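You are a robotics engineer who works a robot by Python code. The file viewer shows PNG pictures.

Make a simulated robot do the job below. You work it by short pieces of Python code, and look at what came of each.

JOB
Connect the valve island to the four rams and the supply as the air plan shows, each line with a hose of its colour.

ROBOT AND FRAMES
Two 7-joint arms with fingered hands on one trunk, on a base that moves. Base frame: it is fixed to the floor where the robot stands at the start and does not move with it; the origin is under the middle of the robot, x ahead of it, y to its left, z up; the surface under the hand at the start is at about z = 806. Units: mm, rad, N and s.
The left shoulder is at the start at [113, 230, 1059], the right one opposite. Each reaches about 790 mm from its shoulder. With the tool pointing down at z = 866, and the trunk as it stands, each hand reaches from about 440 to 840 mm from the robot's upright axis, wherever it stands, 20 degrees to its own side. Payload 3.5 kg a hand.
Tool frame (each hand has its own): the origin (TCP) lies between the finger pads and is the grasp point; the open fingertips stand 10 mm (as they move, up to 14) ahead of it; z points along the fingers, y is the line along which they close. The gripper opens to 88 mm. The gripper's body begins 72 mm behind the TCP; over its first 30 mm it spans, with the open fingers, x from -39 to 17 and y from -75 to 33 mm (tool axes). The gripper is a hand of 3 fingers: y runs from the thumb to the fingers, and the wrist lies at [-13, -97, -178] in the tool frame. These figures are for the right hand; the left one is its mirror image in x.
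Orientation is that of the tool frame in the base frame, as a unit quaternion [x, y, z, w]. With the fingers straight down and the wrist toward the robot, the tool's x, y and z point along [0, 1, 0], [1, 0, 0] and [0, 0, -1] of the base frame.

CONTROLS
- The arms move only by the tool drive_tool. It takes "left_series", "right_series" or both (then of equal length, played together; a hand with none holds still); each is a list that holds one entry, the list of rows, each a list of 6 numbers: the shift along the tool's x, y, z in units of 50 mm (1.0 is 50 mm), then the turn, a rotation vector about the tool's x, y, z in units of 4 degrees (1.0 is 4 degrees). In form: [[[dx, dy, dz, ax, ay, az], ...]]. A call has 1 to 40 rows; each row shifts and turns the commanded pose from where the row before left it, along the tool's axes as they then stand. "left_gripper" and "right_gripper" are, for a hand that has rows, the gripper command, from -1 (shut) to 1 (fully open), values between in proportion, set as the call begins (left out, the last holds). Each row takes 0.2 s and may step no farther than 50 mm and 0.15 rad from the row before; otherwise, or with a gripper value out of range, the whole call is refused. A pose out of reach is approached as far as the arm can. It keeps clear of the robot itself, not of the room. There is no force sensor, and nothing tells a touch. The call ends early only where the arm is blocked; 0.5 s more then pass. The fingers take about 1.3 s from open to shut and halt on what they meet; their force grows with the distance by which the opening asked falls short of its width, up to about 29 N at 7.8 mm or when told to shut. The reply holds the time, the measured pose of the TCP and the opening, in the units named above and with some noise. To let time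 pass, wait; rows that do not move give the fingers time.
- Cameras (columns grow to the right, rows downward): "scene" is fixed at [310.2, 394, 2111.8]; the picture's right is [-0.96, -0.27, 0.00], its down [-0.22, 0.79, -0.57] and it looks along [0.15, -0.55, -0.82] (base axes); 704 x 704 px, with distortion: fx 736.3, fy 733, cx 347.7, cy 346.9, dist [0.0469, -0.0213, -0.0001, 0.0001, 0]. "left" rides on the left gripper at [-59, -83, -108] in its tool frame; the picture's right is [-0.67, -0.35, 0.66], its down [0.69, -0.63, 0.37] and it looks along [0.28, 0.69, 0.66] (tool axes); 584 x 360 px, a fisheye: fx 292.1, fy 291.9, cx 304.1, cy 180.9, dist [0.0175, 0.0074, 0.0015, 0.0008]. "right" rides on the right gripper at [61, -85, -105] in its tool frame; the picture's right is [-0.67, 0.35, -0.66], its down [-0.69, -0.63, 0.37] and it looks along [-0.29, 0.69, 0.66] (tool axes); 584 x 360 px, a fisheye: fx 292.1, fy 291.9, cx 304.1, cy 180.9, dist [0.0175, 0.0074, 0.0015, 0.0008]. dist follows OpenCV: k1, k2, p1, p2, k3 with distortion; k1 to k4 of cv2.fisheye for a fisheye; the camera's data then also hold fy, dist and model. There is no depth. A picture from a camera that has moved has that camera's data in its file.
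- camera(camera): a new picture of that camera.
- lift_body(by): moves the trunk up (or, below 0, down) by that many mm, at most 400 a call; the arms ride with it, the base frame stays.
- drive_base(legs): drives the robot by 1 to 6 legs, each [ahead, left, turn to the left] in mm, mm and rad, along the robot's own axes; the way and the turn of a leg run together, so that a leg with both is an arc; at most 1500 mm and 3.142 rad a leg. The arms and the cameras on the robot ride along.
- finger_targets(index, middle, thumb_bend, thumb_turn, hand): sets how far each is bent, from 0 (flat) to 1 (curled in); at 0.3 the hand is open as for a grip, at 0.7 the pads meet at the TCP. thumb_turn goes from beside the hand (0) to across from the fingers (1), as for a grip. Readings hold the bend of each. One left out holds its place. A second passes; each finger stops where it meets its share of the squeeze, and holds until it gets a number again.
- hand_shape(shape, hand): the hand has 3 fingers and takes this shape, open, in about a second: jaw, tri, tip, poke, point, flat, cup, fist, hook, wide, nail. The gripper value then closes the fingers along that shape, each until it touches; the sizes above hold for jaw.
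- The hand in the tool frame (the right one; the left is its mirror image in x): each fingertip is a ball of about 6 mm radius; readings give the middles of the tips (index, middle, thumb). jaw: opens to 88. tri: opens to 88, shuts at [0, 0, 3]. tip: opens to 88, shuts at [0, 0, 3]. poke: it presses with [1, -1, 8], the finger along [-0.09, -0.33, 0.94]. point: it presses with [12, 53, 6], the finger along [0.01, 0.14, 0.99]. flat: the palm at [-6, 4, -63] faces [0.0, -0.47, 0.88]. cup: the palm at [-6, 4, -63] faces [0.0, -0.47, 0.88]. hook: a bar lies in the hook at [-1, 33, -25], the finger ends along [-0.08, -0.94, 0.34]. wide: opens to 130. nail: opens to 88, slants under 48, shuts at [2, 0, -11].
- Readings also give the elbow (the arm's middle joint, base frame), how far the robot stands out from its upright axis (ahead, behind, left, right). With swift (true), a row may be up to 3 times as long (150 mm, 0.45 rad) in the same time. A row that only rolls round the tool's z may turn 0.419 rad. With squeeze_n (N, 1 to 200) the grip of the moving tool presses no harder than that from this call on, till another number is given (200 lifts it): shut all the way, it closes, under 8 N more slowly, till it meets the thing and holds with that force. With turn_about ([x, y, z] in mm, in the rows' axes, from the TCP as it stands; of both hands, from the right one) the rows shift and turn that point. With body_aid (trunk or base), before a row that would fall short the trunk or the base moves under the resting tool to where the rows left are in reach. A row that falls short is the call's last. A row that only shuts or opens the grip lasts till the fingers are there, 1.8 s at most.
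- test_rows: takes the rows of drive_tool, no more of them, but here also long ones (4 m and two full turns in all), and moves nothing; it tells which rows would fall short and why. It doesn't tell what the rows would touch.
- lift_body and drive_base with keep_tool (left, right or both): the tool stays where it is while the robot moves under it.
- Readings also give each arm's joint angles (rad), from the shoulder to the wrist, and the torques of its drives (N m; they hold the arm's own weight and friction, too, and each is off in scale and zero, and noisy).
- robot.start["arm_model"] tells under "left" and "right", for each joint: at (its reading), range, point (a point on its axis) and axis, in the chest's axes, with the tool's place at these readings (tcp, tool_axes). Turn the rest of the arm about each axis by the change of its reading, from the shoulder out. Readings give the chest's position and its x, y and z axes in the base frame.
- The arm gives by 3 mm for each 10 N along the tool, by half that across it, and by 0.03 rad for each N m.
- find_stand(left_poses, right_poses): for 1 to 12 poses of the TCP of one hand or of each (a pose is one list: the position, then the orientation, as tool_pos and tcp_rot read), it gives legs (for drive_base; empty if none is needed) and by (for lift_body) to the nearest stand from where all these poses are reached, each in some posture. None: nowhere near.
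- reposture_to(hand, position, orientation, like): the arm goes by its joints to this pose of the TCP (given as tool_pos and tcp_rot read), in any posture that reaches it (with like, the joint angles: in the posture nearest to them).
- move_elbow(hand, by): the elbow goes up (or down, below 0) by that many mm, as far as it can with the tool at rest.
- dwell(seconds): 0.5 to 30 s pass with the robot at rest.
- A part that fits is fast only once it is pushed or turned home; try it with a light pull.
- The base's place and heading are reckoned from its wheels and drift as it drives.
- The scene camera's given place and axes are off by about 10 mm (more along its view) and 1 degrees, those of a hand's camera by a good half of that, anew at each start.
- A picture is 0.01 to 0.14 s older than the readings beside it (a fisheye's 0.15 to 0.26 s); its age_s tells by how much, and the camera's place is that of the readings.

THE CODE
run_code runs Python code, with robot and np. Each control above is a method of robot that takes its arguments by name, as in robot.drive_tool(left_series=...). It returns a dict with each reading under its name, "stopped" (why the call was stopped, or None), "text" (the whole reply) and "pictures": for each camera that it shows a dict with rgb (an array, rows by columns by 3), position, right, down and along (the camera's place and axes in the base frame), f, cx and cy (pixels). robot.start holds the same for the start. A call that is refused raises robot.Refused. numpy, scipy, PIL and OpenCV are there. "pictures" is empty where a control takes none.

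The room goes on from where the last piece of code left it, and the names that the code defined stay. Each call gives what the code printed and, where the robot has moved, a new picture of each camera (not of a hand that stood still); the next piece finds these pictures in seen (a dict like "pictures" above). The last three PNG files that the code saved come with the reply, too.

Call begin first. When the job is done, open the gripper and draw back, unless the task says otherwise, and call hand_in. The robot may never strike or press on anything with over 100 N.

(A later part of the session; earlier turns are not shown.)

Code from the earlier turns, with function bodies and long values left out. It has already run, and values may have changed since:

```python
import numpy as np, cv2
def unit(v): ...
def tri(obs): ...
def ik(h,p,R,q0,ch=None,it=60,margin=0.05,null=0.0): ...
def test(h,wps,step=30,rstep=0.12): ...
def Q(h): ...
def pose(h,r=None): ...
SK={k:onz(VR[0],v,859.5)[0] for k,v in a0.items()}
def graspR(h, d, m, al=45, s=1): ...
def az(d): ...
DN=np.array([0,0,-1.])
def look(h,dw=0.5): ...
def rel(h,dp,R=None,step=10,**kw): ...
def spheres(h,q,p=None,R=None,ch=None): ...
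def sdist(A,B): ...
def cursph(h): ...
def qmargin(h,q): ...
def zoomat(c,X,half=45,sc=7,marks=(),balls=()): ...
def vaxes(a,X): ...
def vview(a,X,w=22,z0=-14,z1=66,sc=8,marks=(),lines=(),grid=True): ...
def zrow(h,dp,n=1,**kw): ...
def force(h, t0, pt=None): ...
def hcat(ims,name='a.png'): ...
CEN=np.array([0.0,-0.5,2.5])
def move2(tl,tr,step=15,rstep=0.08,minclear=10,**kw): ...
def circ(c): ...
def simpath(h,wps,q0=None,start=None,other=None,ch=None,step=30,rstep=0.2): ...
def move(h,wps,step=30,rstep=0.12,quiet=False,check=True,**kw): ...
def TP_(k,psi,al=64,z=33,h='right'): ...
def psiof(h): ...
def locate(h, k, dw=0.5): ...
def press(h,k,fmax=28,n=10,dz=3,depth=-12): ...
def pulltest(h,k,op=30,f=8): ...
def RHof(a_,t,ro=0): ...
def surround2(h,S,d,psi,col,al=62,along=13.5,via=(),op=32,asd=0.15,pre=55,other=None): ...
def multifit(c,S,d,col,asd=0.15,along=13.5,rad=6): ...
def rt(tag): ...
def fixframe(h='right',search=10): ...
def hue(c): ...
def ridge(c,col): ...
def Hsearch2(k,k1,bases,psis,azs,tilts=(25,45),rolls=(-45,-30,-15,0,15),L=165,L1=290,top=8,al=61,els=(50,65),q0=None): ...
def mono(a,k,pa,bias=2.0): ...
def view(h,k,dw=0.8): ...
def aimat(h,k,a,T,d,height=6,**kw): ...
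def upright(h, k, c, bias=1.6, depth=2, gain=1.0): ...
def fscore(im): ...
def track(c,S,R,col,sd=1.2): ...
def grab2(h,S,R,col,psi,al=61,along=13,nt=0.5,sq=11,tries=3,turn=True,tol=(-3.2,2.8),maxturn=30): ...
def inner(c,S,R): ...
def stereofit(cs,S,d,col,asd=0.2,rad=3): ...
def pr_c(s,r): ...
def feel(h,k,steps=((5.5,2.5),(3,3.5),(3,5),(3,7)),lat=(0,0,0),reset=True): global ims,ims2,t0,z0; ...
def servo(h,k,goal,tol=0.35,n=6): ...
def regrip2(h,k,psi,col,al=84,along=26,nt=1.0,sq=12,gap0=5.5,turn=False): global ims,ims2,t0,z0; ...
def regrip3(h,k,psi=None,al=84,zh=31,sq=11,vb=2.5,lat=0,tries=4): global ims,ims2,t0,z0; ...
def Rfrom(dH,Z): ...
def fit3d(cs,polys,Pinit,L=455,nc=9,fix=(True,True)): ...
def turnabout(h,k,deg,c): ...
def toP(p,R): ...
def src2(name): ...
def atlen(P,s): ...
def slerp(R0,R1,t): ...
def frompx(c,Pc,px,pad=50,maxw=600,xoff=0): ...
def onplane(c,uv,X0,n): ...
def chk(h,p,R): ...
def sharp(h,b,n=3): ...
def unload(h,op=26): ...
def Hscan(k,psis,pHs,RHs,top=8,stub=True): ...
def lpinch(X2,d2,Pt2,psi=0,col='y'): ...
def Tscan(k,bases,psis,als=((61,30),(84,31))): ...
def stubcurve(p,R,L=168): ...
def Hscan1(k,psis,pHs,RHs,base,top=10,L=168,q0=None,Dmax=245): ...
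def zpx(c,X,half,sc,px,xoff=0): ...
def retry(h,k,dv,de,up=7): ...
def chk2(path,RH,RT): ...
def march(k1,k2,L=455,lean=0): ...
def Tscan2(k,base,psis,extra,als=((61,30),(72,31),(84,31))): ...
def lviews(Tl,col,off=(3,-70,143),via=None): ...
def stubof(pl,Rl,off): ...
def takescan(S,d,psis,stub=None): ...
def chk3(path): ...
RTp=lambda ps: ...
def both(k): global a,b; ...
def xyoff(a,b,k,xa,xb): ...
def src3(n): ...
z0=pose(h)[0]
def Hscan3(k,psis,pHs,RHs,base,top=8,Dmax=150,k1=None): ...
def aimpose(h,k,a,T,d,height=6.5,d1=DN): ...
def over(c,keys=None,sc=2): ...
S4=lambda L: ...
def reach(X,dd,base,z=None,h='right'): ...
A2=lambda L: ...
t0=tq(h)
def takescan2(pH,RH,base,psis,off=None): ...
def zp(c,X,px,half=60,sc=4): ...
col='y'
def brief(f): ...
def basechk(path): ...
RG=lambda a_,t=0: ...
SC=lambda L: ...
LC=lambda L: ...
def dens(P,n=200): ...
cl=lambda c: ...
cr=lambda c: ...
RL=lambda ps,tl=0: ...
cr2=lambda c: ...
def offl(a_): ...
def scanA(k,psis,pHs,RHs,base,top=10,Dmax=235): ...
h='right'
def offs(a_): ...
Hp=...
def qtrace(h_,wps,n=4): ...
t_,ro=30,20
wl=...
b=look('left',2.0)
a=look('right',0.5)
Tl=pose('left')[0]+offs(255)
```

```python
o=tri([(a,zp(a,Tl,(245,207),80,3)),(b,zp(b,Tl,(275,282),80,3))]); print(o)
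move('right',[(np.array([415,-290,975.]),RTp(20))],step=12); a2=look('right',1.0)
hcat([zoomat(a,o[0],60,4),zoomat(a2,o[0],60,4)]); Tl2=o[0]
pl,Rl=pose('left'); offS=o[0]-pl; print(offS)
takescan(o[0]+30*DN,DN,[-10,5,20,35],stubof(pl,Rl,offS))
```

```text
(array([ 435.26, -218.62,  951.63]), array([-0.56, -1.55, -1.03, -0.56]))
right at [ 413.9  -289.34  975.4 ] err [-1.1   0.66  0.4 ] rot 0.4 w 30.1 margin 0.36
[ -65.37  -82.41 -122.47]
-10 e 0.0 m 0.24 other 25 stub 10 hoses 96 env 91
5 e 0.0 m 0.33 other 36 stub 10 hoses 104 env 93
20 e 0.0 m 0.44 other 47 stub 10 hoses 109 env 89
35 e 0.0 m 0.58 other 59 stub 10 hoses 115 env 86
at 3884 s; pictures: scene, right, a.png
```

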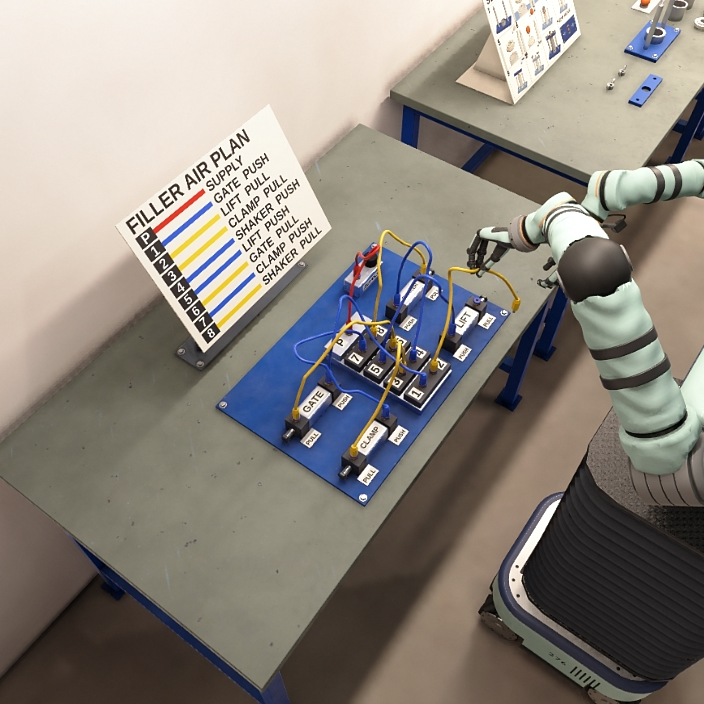

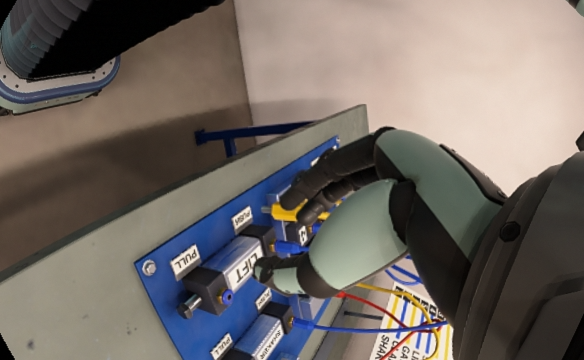

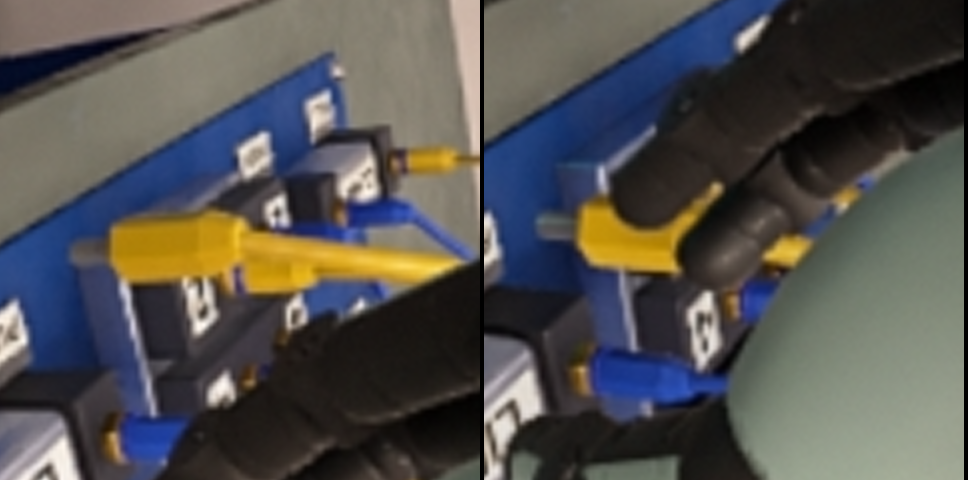

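```python
o2=tri([(a,zp(a,Tl2,(82,253))),(a2,zp(a2,Tl2,(64,227)))]); print(o2)
d=unit(o2[0]-o[0]); S=o[0]+30*d; print(d,np.linalg.norm(o2[0]-o[0])); psi=22
Rb=graspR('right',d,az(psi),61,1); pb=S-13.5*d-Rb@CEN
via=[(pb-Rb[:,2]*50+[-12,-25,-5],Rb)]
print(simpath('right',via+[(pb-Rb[:,2]*42,Rb),(pb,Rb)]),pb-Rb[:,2]*42)
```

```text
(array([ 436.06, -216.55,  908.56]), array([-0.5 , -0.07,  0.45,  0.09]))
[ 0.02  0.05 -1.  ] 43.12705807879187
{'err': 0.0, 'margin': 0.3, 'env': 117.72, 'other': 39.43, 'hose': 109.12, 'q': array([ 0.83,  1.03, -0.71,  2.06,  1.87, -1.11, -0.87])} [ 414.66 -227.29  973.28]
at 3884 s; pictures: none, as the robot has not moved
```

```python
out=surround2('right',S,d,psi,col,pre=42,via=via)
S,R=out[:2]
```

```text
plug [ 433.92 -219.49  923.48] [-0.01 -0.02 -1.  ] n,y,along [-2.38  0.42 -1.02] d tool [ 0.51 -0.05  0.86] rms 0.20 [99] roll 39 [87, 84, 85, 87, 87]
at 3887 s; pictures: scene, right, a.png
```

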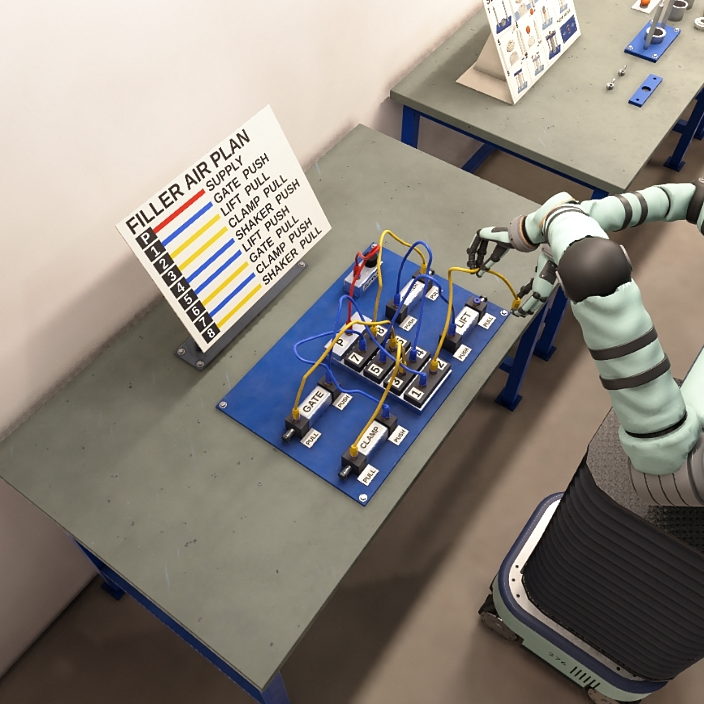

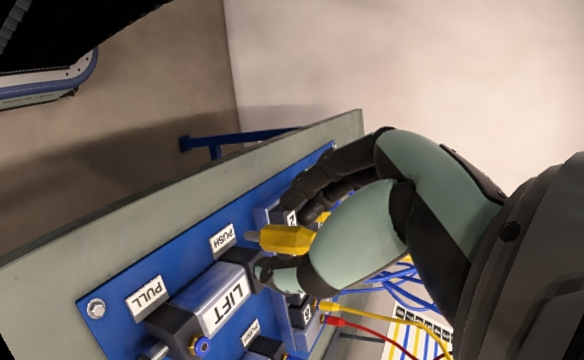

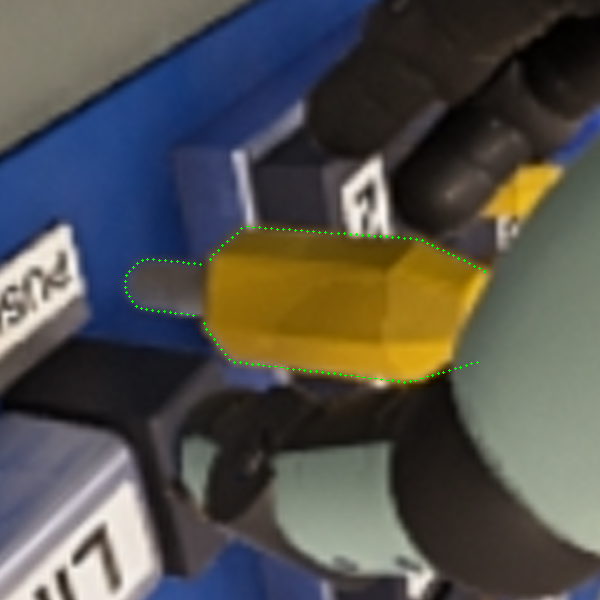

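```python
out=grab2('right',S,R,col,psi,nt=0.1,tol=(-1.8,2.6),rmax=0.4,maxturn=10)
print(pose('right')[0],psiof('right'))
k='Ll'; psi=20
pl,Rl=pose('left'); pr,Rr=pose('right'); pT,RT=TP_(k,psi,61,46); RH=RHof(258,20,-3)
path=[(pl,Rl,pr,Rr),(np.array([510,-145,1055.]),RHof(256,22,0),np.array([485,-235,928.]),RT),(np.array([520,-155,1032.]),RH,pT,RT)]
chk3(path)
```

```text
turn -9
 n,y,along [ 0.9  -0.87  0.55] rms 0.14 [127] d [0.48 0.01 0.88] roll 31
 n,y,along [-0.32  0.12 -0.39] rms 0.15 [127] d [ 0.48 -0.    0.88] roll 31
closed [  6.2   4.9   4.6  -8.2   8.5   2.5   0.8 -12.    2.4] diff -3.6
fit [ 434.62 -219.33  923.84] [-0.01 -0.04 -1.  ] rms 0.16 [99] roll 52 [(98, 0.0, 52), (96, 2.0, 47), (82, 4.2, 38), (82, -8.3, 5)]
 n,y,along [-0.78  0.18 -0.17] rms 0.14 [128] d [ 0.49 -0.    0.87] roll 52
 n,y,along [0.48 0.58 0.21] rms 0.17 [129] d [ 0.49 -0.01  0.87] roll 52
closed [  7.8   8.2   3.3  -7.6   7.4   2.9  -0.7 -12.4   1.9] diff 0.8
firm [  7.    9.2   3.9  -6.5   8.1   3.9  -0.6 -11.7   2.3]
[ 433.23 -219.7   938.9 ] 30.531633698151452
[ 500.63 -136.21 1074.1 ] [ 433. -220.  939.] e 0 0 m 0.82 0.54 other 52 (54, '4') (114, '5') D 161 stub 11
[ 510. -145. 1055.] [ 485. -235.  928.] e 0 0 m 0.87 0.67 other 62 (49, '4') (84, '5') D 146 stub -8
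[ 520. -155. 1032.] [ 522. -242.  908.] e 0 0 m 0.80 0.87 other 66 (53, '4') (70, '5') D 139 stub -13
at 3903 s; pictures: scene, right, a.png
```

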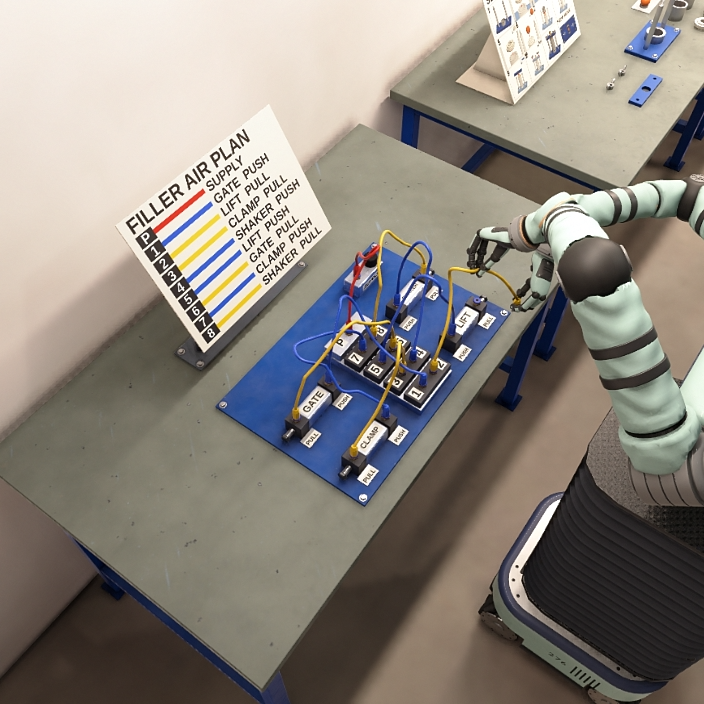

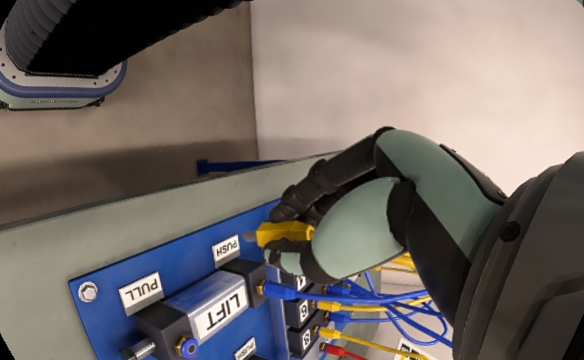

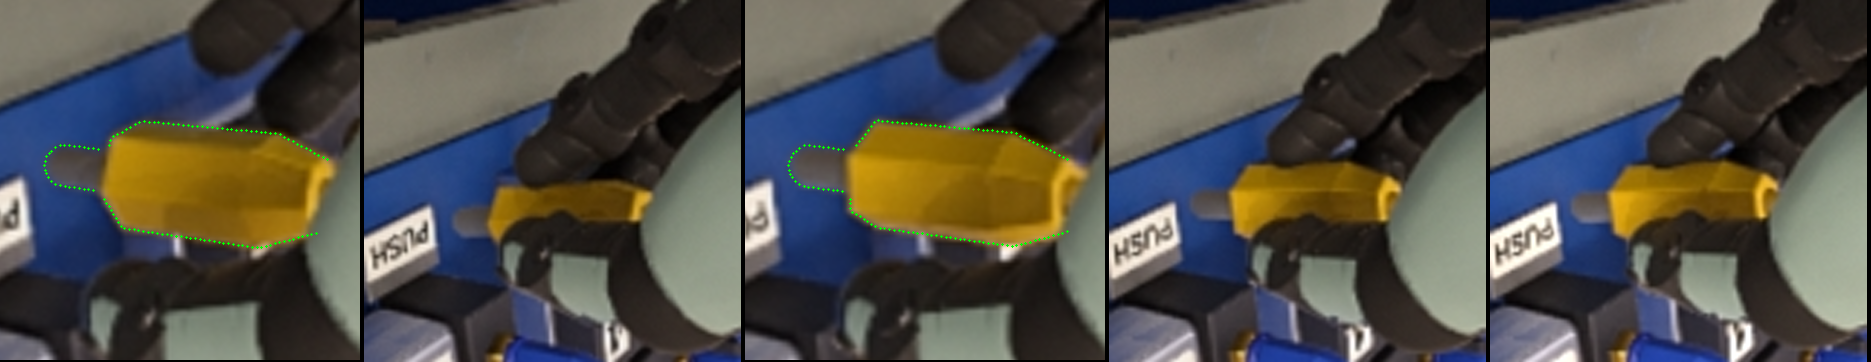

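```python
psi=25; pT,RT=TP_(k,psi,61,46)
move2((np.array([510,-143,1058.]),RHof(256,22,0)),(np.array([485,-235,928.]),RT),step=9)
move2((np.array([520,-152,1036.]),RH),(pT,RT),step=9)
_=fixframe('right')
both(k)
hcat([vview(a,SK[k],z1=80,z0=-10,w=20,sc=10),vview(sharp('left',b,2),SK[k],z1=80,z0=-10,w=20,sc=10)])
```

```text
move2 clear 54 83 [-1.4  1.1 -0.6] [-0.26 -0.29 -0.1 ]
move2 clear 73 54 [ 0.88 -1.45  1.2 ] [ 0.86  0.87 -0.36]
right refine [('Ll', 0.9)] [-3.56  0.53 -1.09] 0.01
frame moved by [-3.56  0.53  0.  ]
[  7.    9.2   3.9  -6.7   8.1   3.   -0.6 -11.7   2.3] clear 76 (array([ 0.88, -0.48,  0.  ]), array([0.48, 0.88, 0.  ])) (array([-0.14, -0.99, -0.  ]), array([ 0.99, -0.14,  0.  ]))
at 3911 s; pictures: scene, right, left, a.png
```

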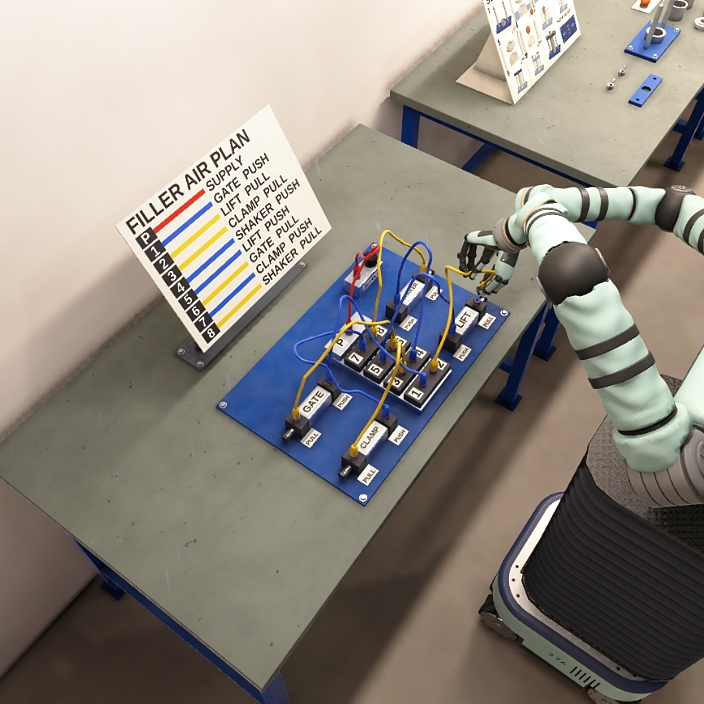

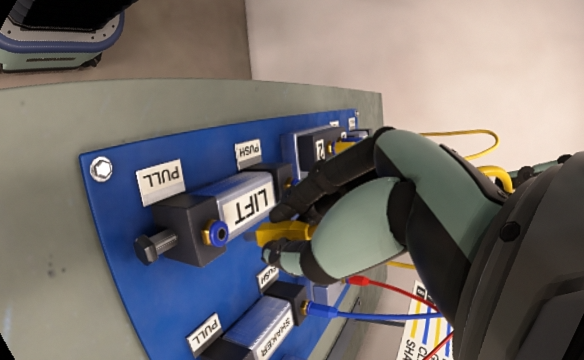

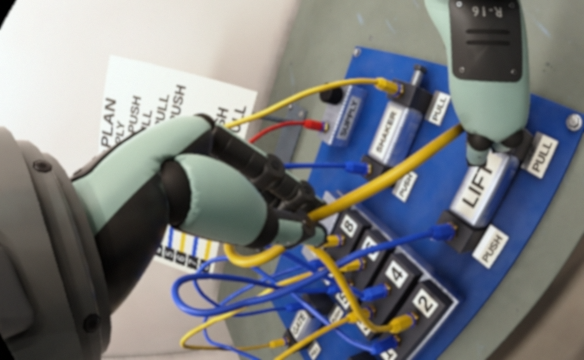

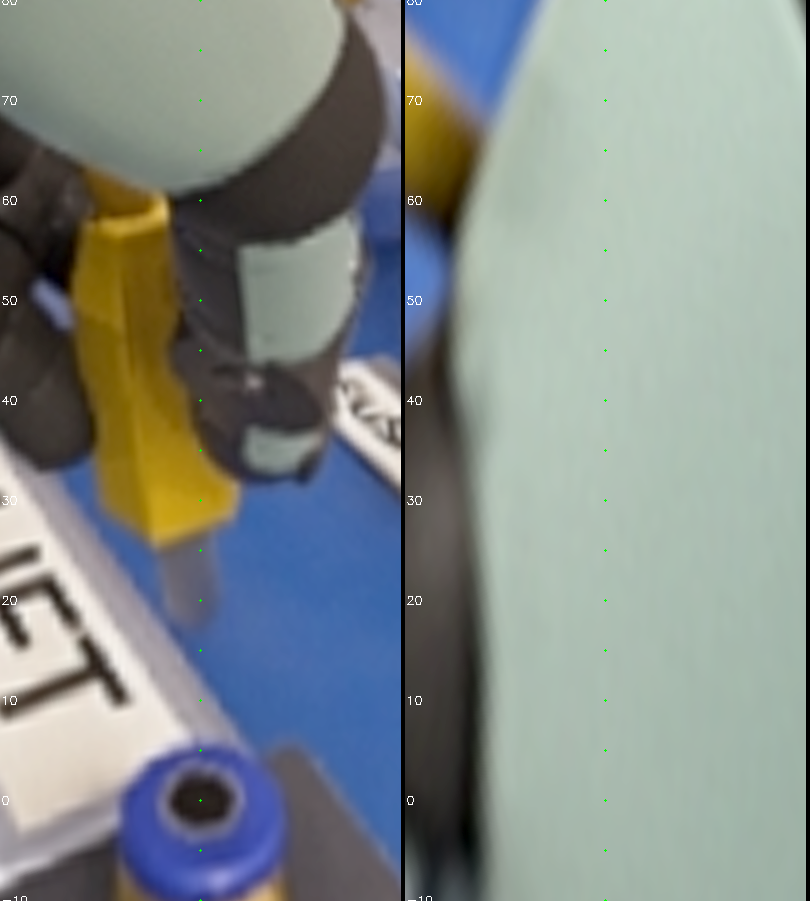

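```python
T,d=mono(a,k,(-0.8,20.3,-7.5,60.2),bias=0)
pA,RA=aimpose(h,k,a,T,d,8); chk3([(pose('left')[0]-[0,0,10],RH,pA,RA)])
rel('left',[0,0,-10],quiet=True)
aimat(h,k,a,T,d,8)
both(k)
hcat([vview(a,SK[k],z1=66,z0=-10,w=18,sc=11)])
```

```text
mono tip [-0.41 -0.02 17.77] d [ 0.16 -0.05 -0.99] centre off plane 1.0
[ 517.64 -152.92 1027.  ] [ 524. -243.  898.] e 0 0 m 0.80 0.69 other 80 (53, '4') (72, '5') D 145 stub 0
[  8.2   8.7   3.9  -7.8   7.3   2.8  -0.3 -11.4   2.3] clear 81 (array([ 0.93, -0.36,  0.  ]), array([0.36, 0.93, 0.  ])) (array([-0.12, -0.99, -0.  ]), array([ 0.99, -0.12,  0.  ]))
at 3916 s; pictures: scene, right, left, a.png
```

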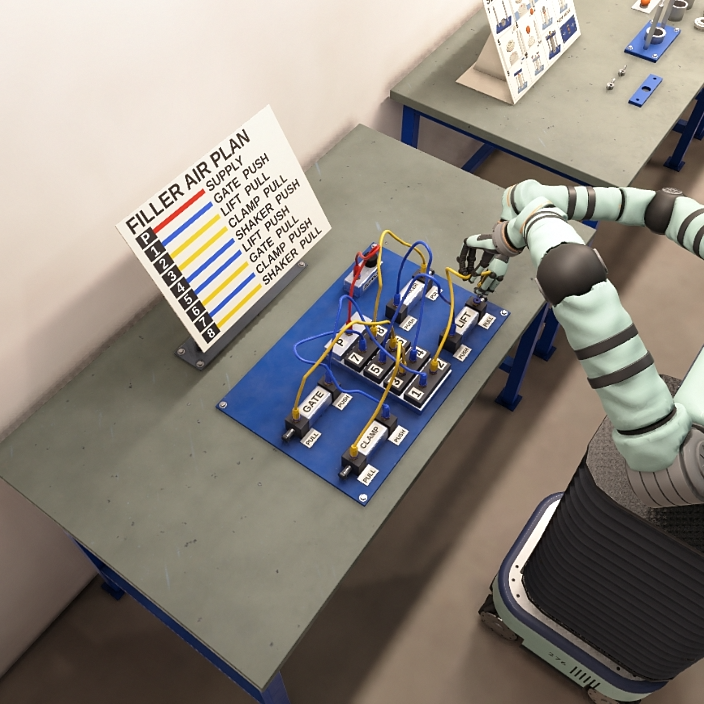

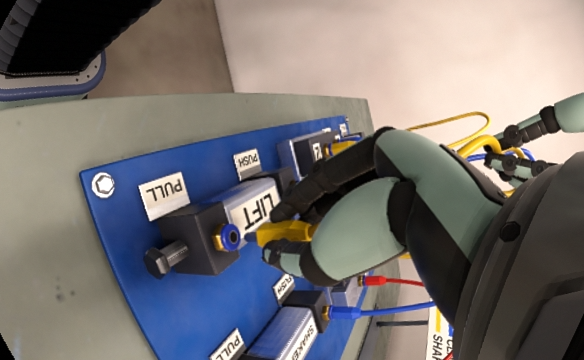

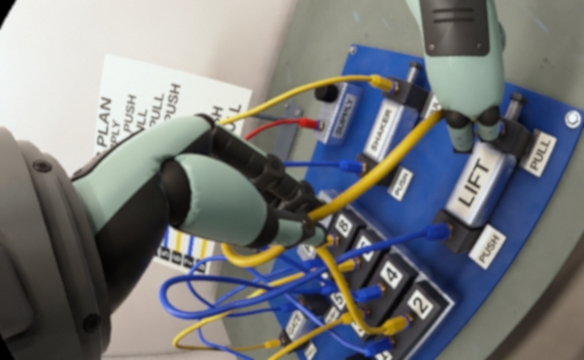

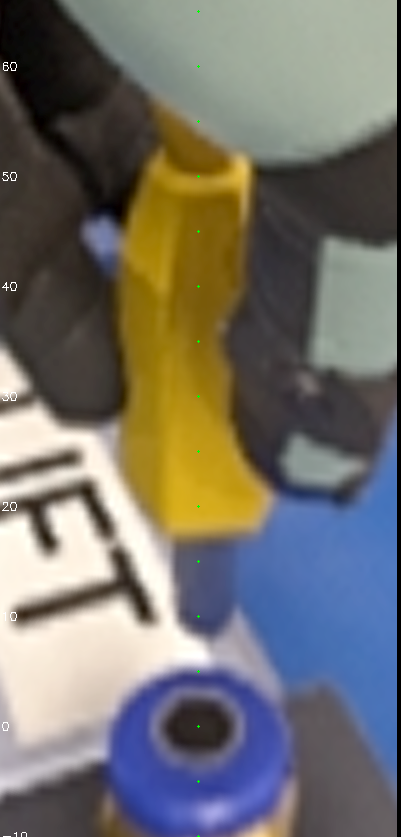

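```python
T,d=mono(a,k,(0.6,11.5,0.3,51.8),bias=0)
e_,vd=vaxes(a,SK[k])
ray_=unit(T-a['position']); T=T+ray_*1.9
goal=a['fp']+(SK[k]+[0,0,4.5]-T)
c=servo(h,k,goal)
rel('left',[0,0,-8],quiet=True)
c,F=feel(h,k)
```

```text
mono tip [0.73 0.16 8.45] d [ 0.02  0.03 -1.  ] centre off plane 0.5
servo 2 [-0.33 -0.1   0.16]
dp [-0.33  0.31 -4.9 ] F [ 0.3  1.  -0.5] [  8.4   7.3 -11.4]
dp [-0.86 -0.85 -7.1 ] F [0.3 1.2 0.6] [  8.4   7.3 -11.4]
dp [-1.5  -0.56 -7.8 ] F [-0.3  0.4  5.7] [  8.4   6.3 -11.4]
at 3923 s; pictures: scene, right, left, a.png
```

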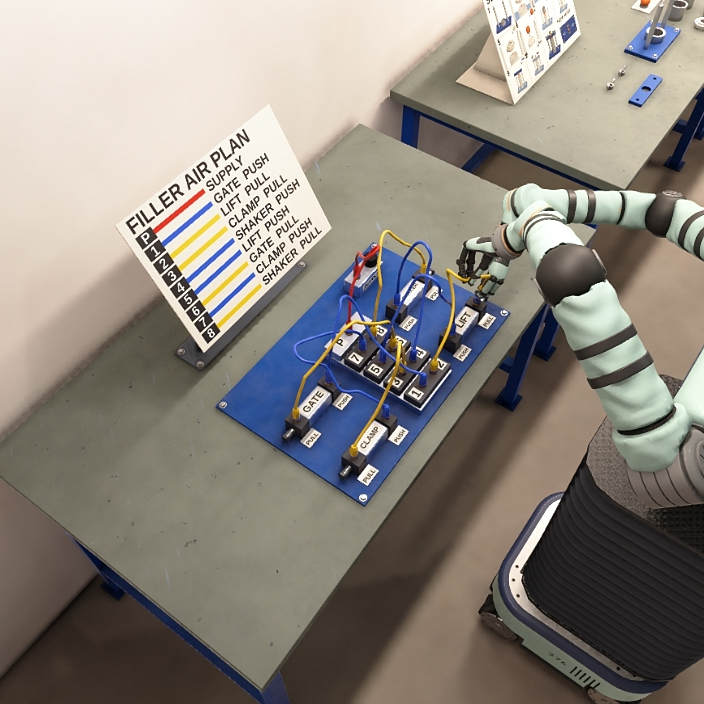

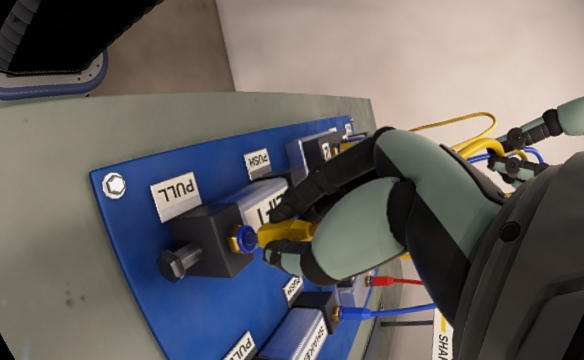

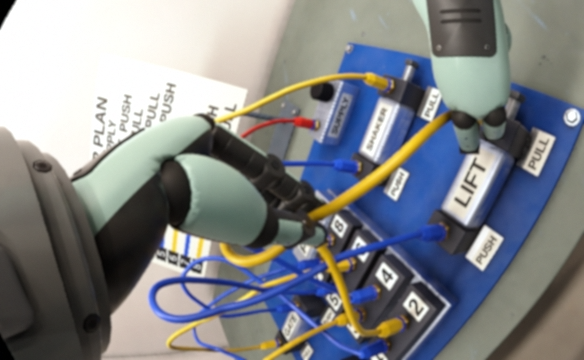

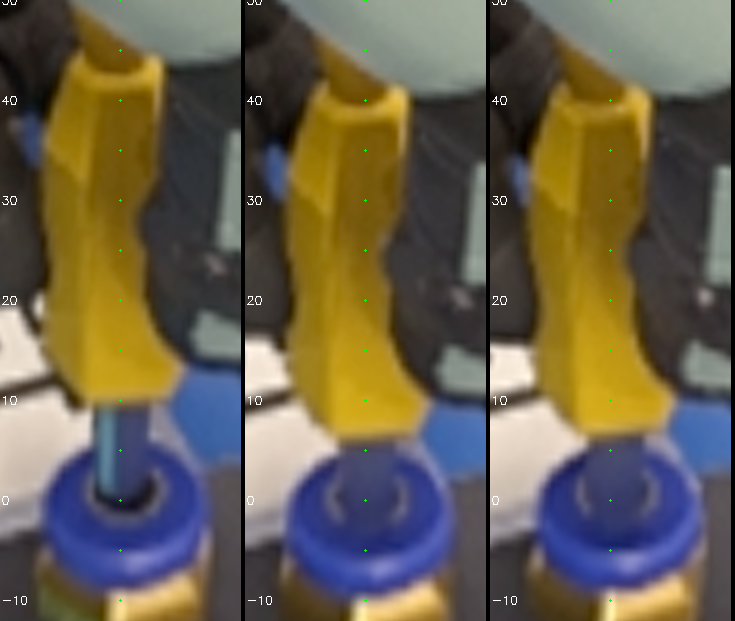

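```python
zrow(h,[0,0,3.3],2); zrow(h,1.7*vd+0.4*e_,2)
c,F=feel(h,k,steps=((2.5,3),(3,4),(3,6),(3,7)),reset=False)
```

```text
dp [-0.43 -0.27 -7.7 ] F [-0.4  0.2  5.6] [  6.6   6.3 -11.9]
at 3926 s; pictures: scene, a.png
```

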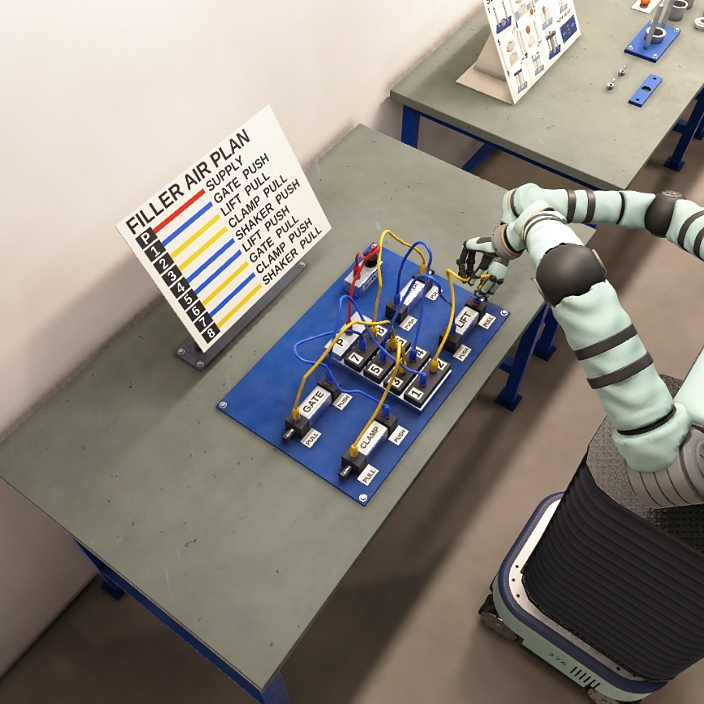

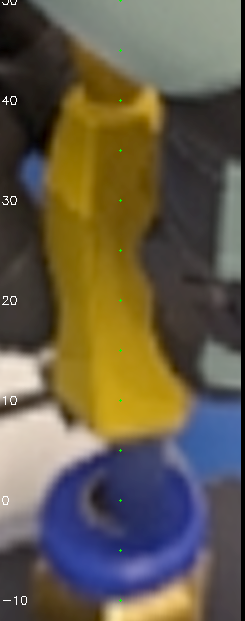

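```python
a0=view(h,k); zrow(h,[0,0,6],2); a=view(h,k); print(a0['fp']-SK[k],a['fp']-SK[k],pose(h)[0]-z0,force(h,t0))
hcat([vview(x,SK[k],z1=50,z0=-12,w=12,sc=13) for x in (a0,a)])
```

```text
[ 0.46 -2.76 28.23] [-0.18 -1.8  32.1 ] [-1.45  0.74 -3.9 ] [-0.11  0.46 -0.24]
at 3928 s; pictures: scene, right, a.png
```

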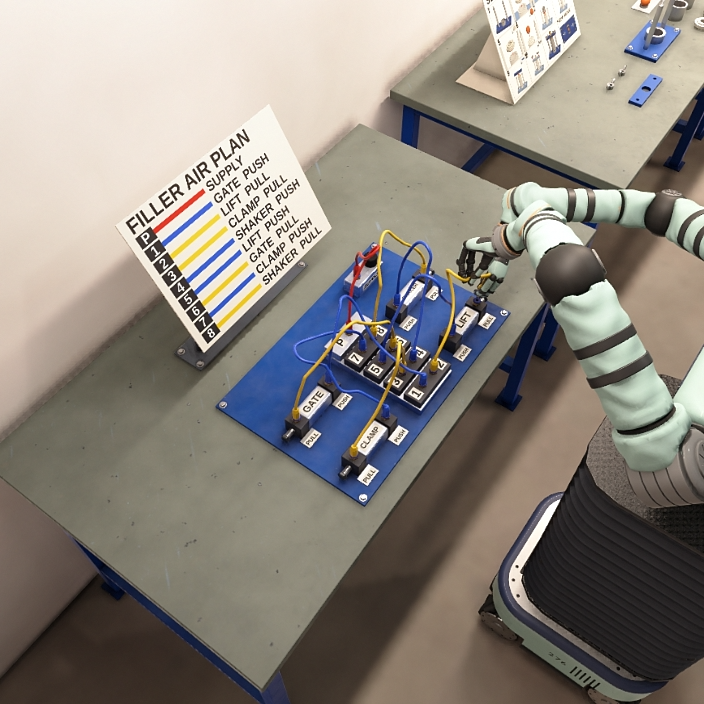

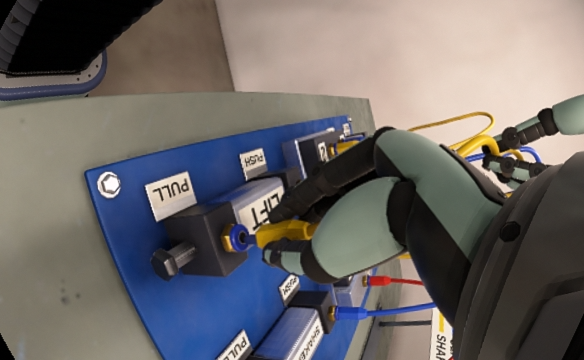

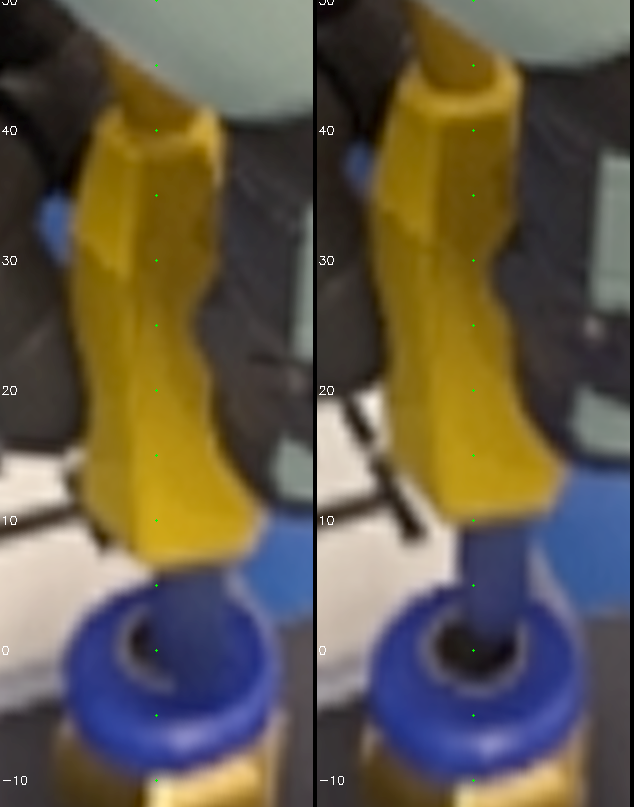

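```python
p_=pose(h)[0]; zrow(h,2.4*vd-1.5*e_,2); a=view(h,k); print(a['fp']-SK[k],pose(h)[0]-p_,(pose(h)[0]-p_)@vd,(pose(h)[0]-p_)@e_)
hcat([vview(a,SK[k],z1=50,z0=-12,w=12,sc=13)])
```

```text
[ 0.13  0.7  31.4 ] [ 1.71  2.87 -0.1 ] 3.295258031923203 0.5579197998325068
at 3929 s; pictures: scene, a.png
```

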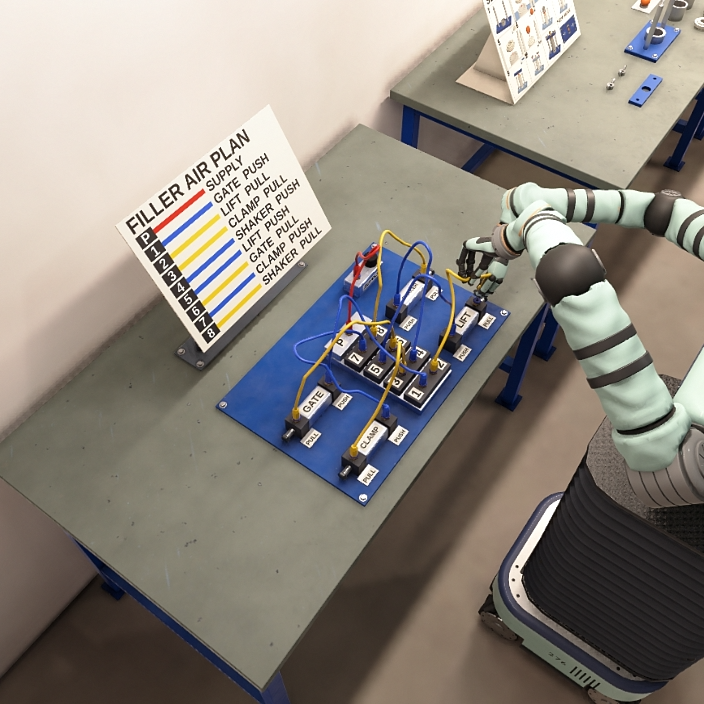

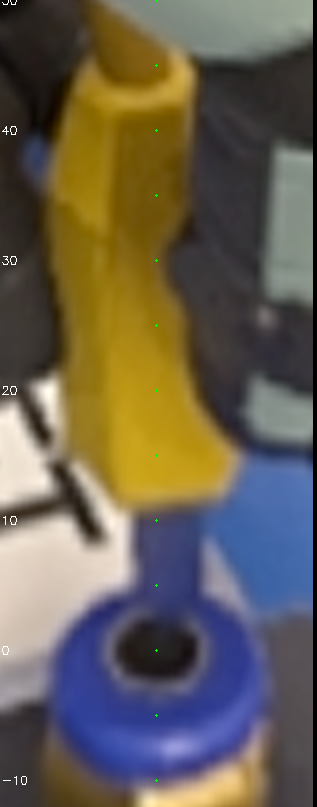

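```python
c,F=feel(h,k,steps=((3.5,3),(3,4),(3,6),(3,7)),lat=-0.8*e_,reset=False)
```

```text
dp [-0.73  3.99 -8.2 ] F [0.1 0.1 0.7] [  7.7   5.5 -12.3]
dp [ -2.32   3.09 -10.6 ] F [-0.1 -0.8  2.1] [  7.1   6.6 -11.6]
dp [ -1.31   3.25 -12.3 ] F [-0.5 -0.   4.1] [  7.2   6.3 -11.6]
dp [ -1.25   3.38 -14.3 ] F [-0.   0.8  5.9] [  7.2   6.1 -11.3]
at 3935 s; pictures: scene, right, a.png
```

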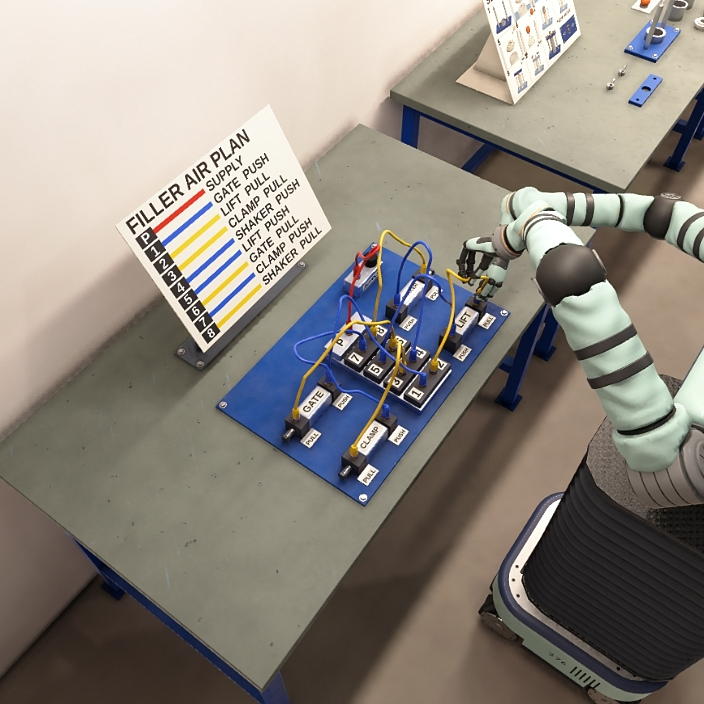

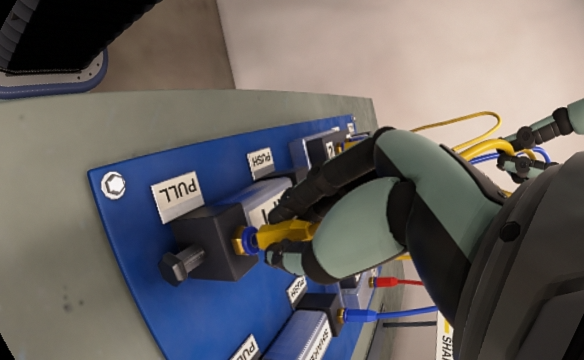

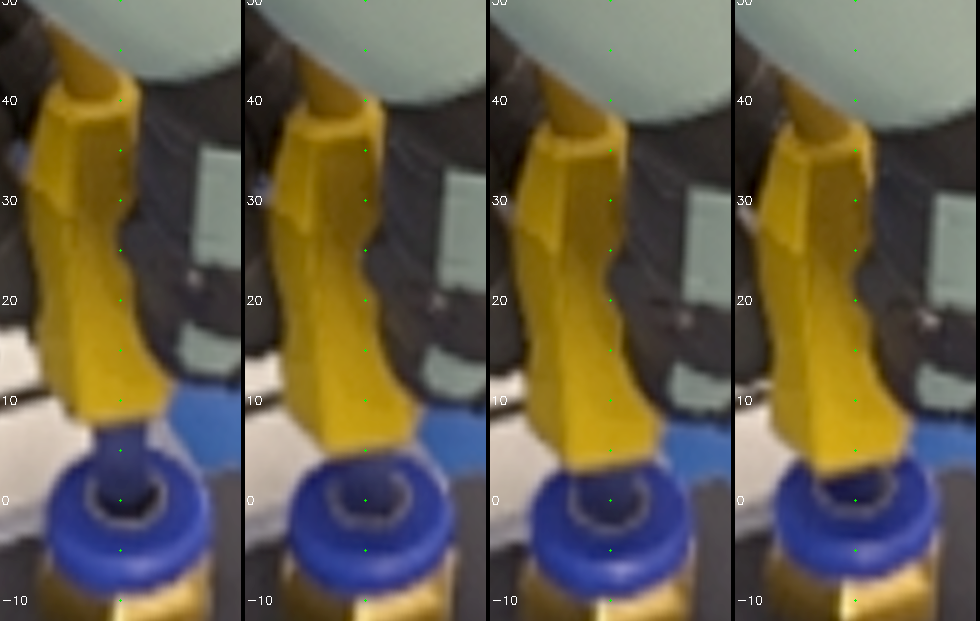

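```python
rel('left',[0,0,-7],quiet=True)
c,F=feel(h,k,steps=((0.8,7.5),(1.5,7)),lat=2.8*e_,reset=False); i1=vview(c,SK[k],z1=50,z0=-12,w=14,sc=10)
print(c['fp']+c['fR']@circ(c)-SK[k])
```

```text
dp [  0.69   3.03 -15.  ] F [-1.4  1.1  5.7] [  7.2   6.1 -11.2]
dp [  0.73   2.93 -15.4 ] F [-1.1  1.5  8.5] [  7.2   6.1 -11.2]
[ 0.59 -1.28 15.5 ]
at 3938 s; pictures: scene, left, a.png
```

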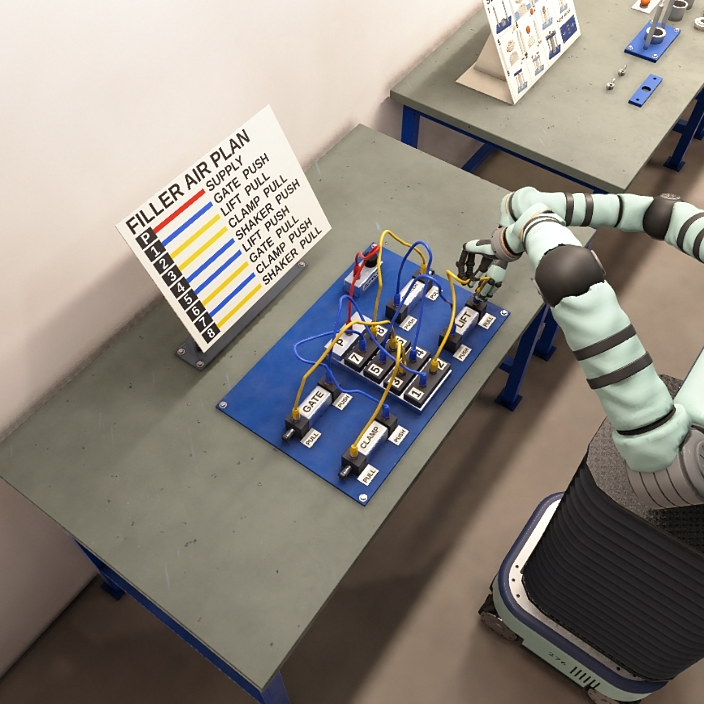

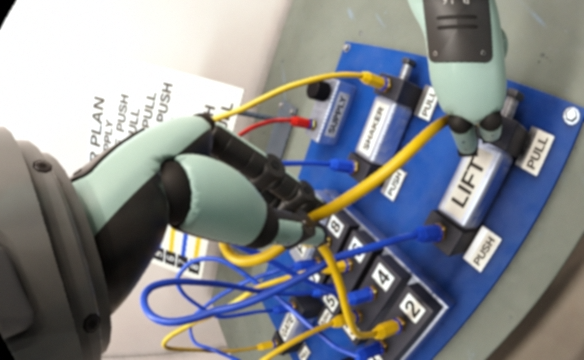

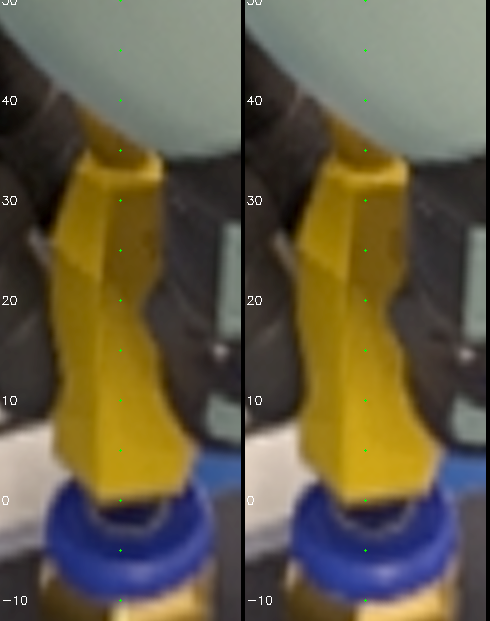

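```python
c=unload(h,op=24); i2=vview(c,SK[k],z1=56,z0=-14,w=18,sc=10)
ps=psiof(h); pR,RR=TP_(k,ps,80,30.5); q,e,er=ik('right',pR,RR,Q('right'),it=60,null=0.2); print(ps,e,qmargin('right',q),sdist(spheres('right',q,pR,RR),cursph('left')))
c,F=regrip3(h,k,ps,al=80,zh=30.5,sq=12,vb=1.5,lat=0)
print(F,c['fp']+c['fR']@circ(c)-SK[k],vaxes(c,SK[k]))
hcat([i2,vview(c,SK[k],z1=56,z0=-14,w=18,sc=10)])
```

```text
24.564548970898684 0.0005262130509463108 0.6505672982205177 62.910313772683494
shut dp [-0.97  0.6   1.9 ] F [-2.  -1.6  0.9] [ 5.9  0.4  1.6 -8.   7.7  4.1  0.9 -7.5  2.3]
shut dp [-1.63 -0.5   0.3 ] F [-0.4 -0.3  0.5] [  7.7   1.2   1.5  -8.8   7.4   3.    1.  -11.1   1.7]
shut dp [-0.02 -0.22  0.3 ] F [ 0.2 -0.3  1.4] [  8.6   6.4   3.9  -7.4   4.8   3.7   0.5 -13.    3.2]
[ 0.18 -0.33  1.42] [ 3.08  1.72 28.71] (array([ 0.96, -0.29,  0.  ]), array([0.29, 0.96, 0.  ]))
at 3959 s; pictures: scene, right, a.png
```

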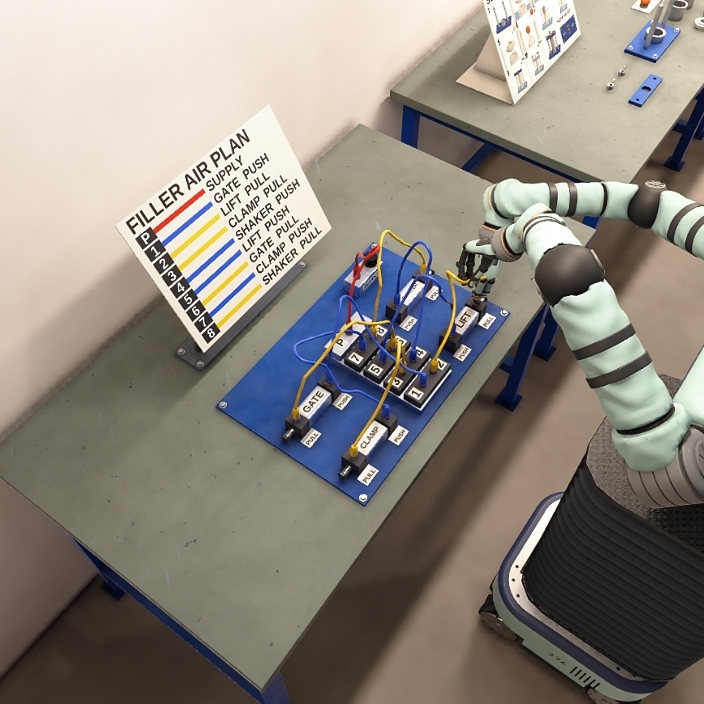

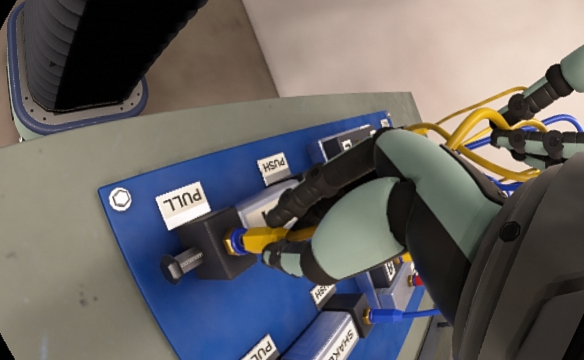

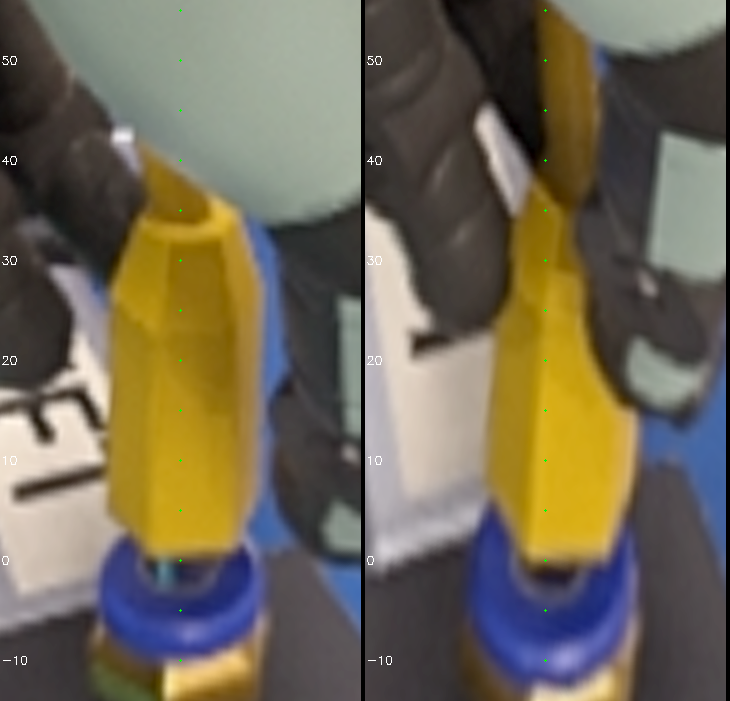

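```python
e_,v_=vaxes(c,SK[k])
zrow(h,-2.2*v_-2.3*e_,3)
c=locate(h,k); print(c['tips'].ravel(),c['fp']+c['fR']@circ(c)-SK[k],force(h,t0))
hcat([vview(c,SK[k],z1=56,z0=-14,w=18,sc=10)])
```

```text
[  8.6   6.4   3.9  -7.4   4.8   3.7   0.5 -13.    3.2] [ 1.74  0.46 29.59] [1.17 1.43 2.56]
at 3960 s; pictures: scene, a.png
```

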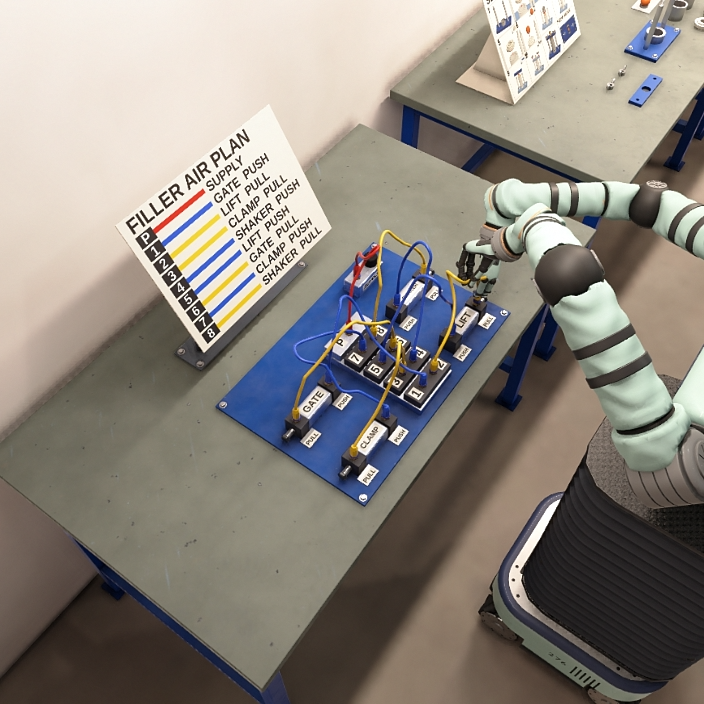

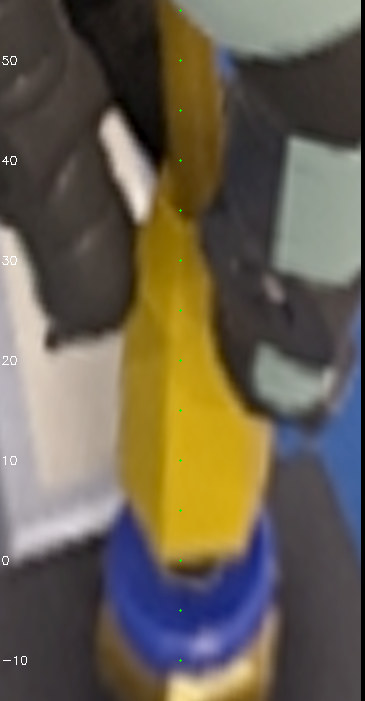

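```python
ims=[];ims2=[]
i0=vview(c,SK[k],z1=56,z0=-14,w=18,sc=9)
out=press(h,k,fmax=20,depth=-9)
c=locate(h,k); hcat([i0,vview(c,SK[k],z1=56,z0=-14,w=18,sc=9)])
```

```text
press ['-0.6/6N(1,1)', '-1.2/10N(1,1)', '-4.7/14N(0,0)', '-7.8/11N(1,1)', '-8.3/15N(-0,-0)', '-11.7/16N(2,2)']
pressed dp [ -2.08   0.72 -11.7 ] F [ 1.7  2.4 15.7] [  8.6   5.    3.5  -7.    4.4   2.8  -2.9 -13.3   3.3]
at 3968 s; pictures: scene, right, a.png
```

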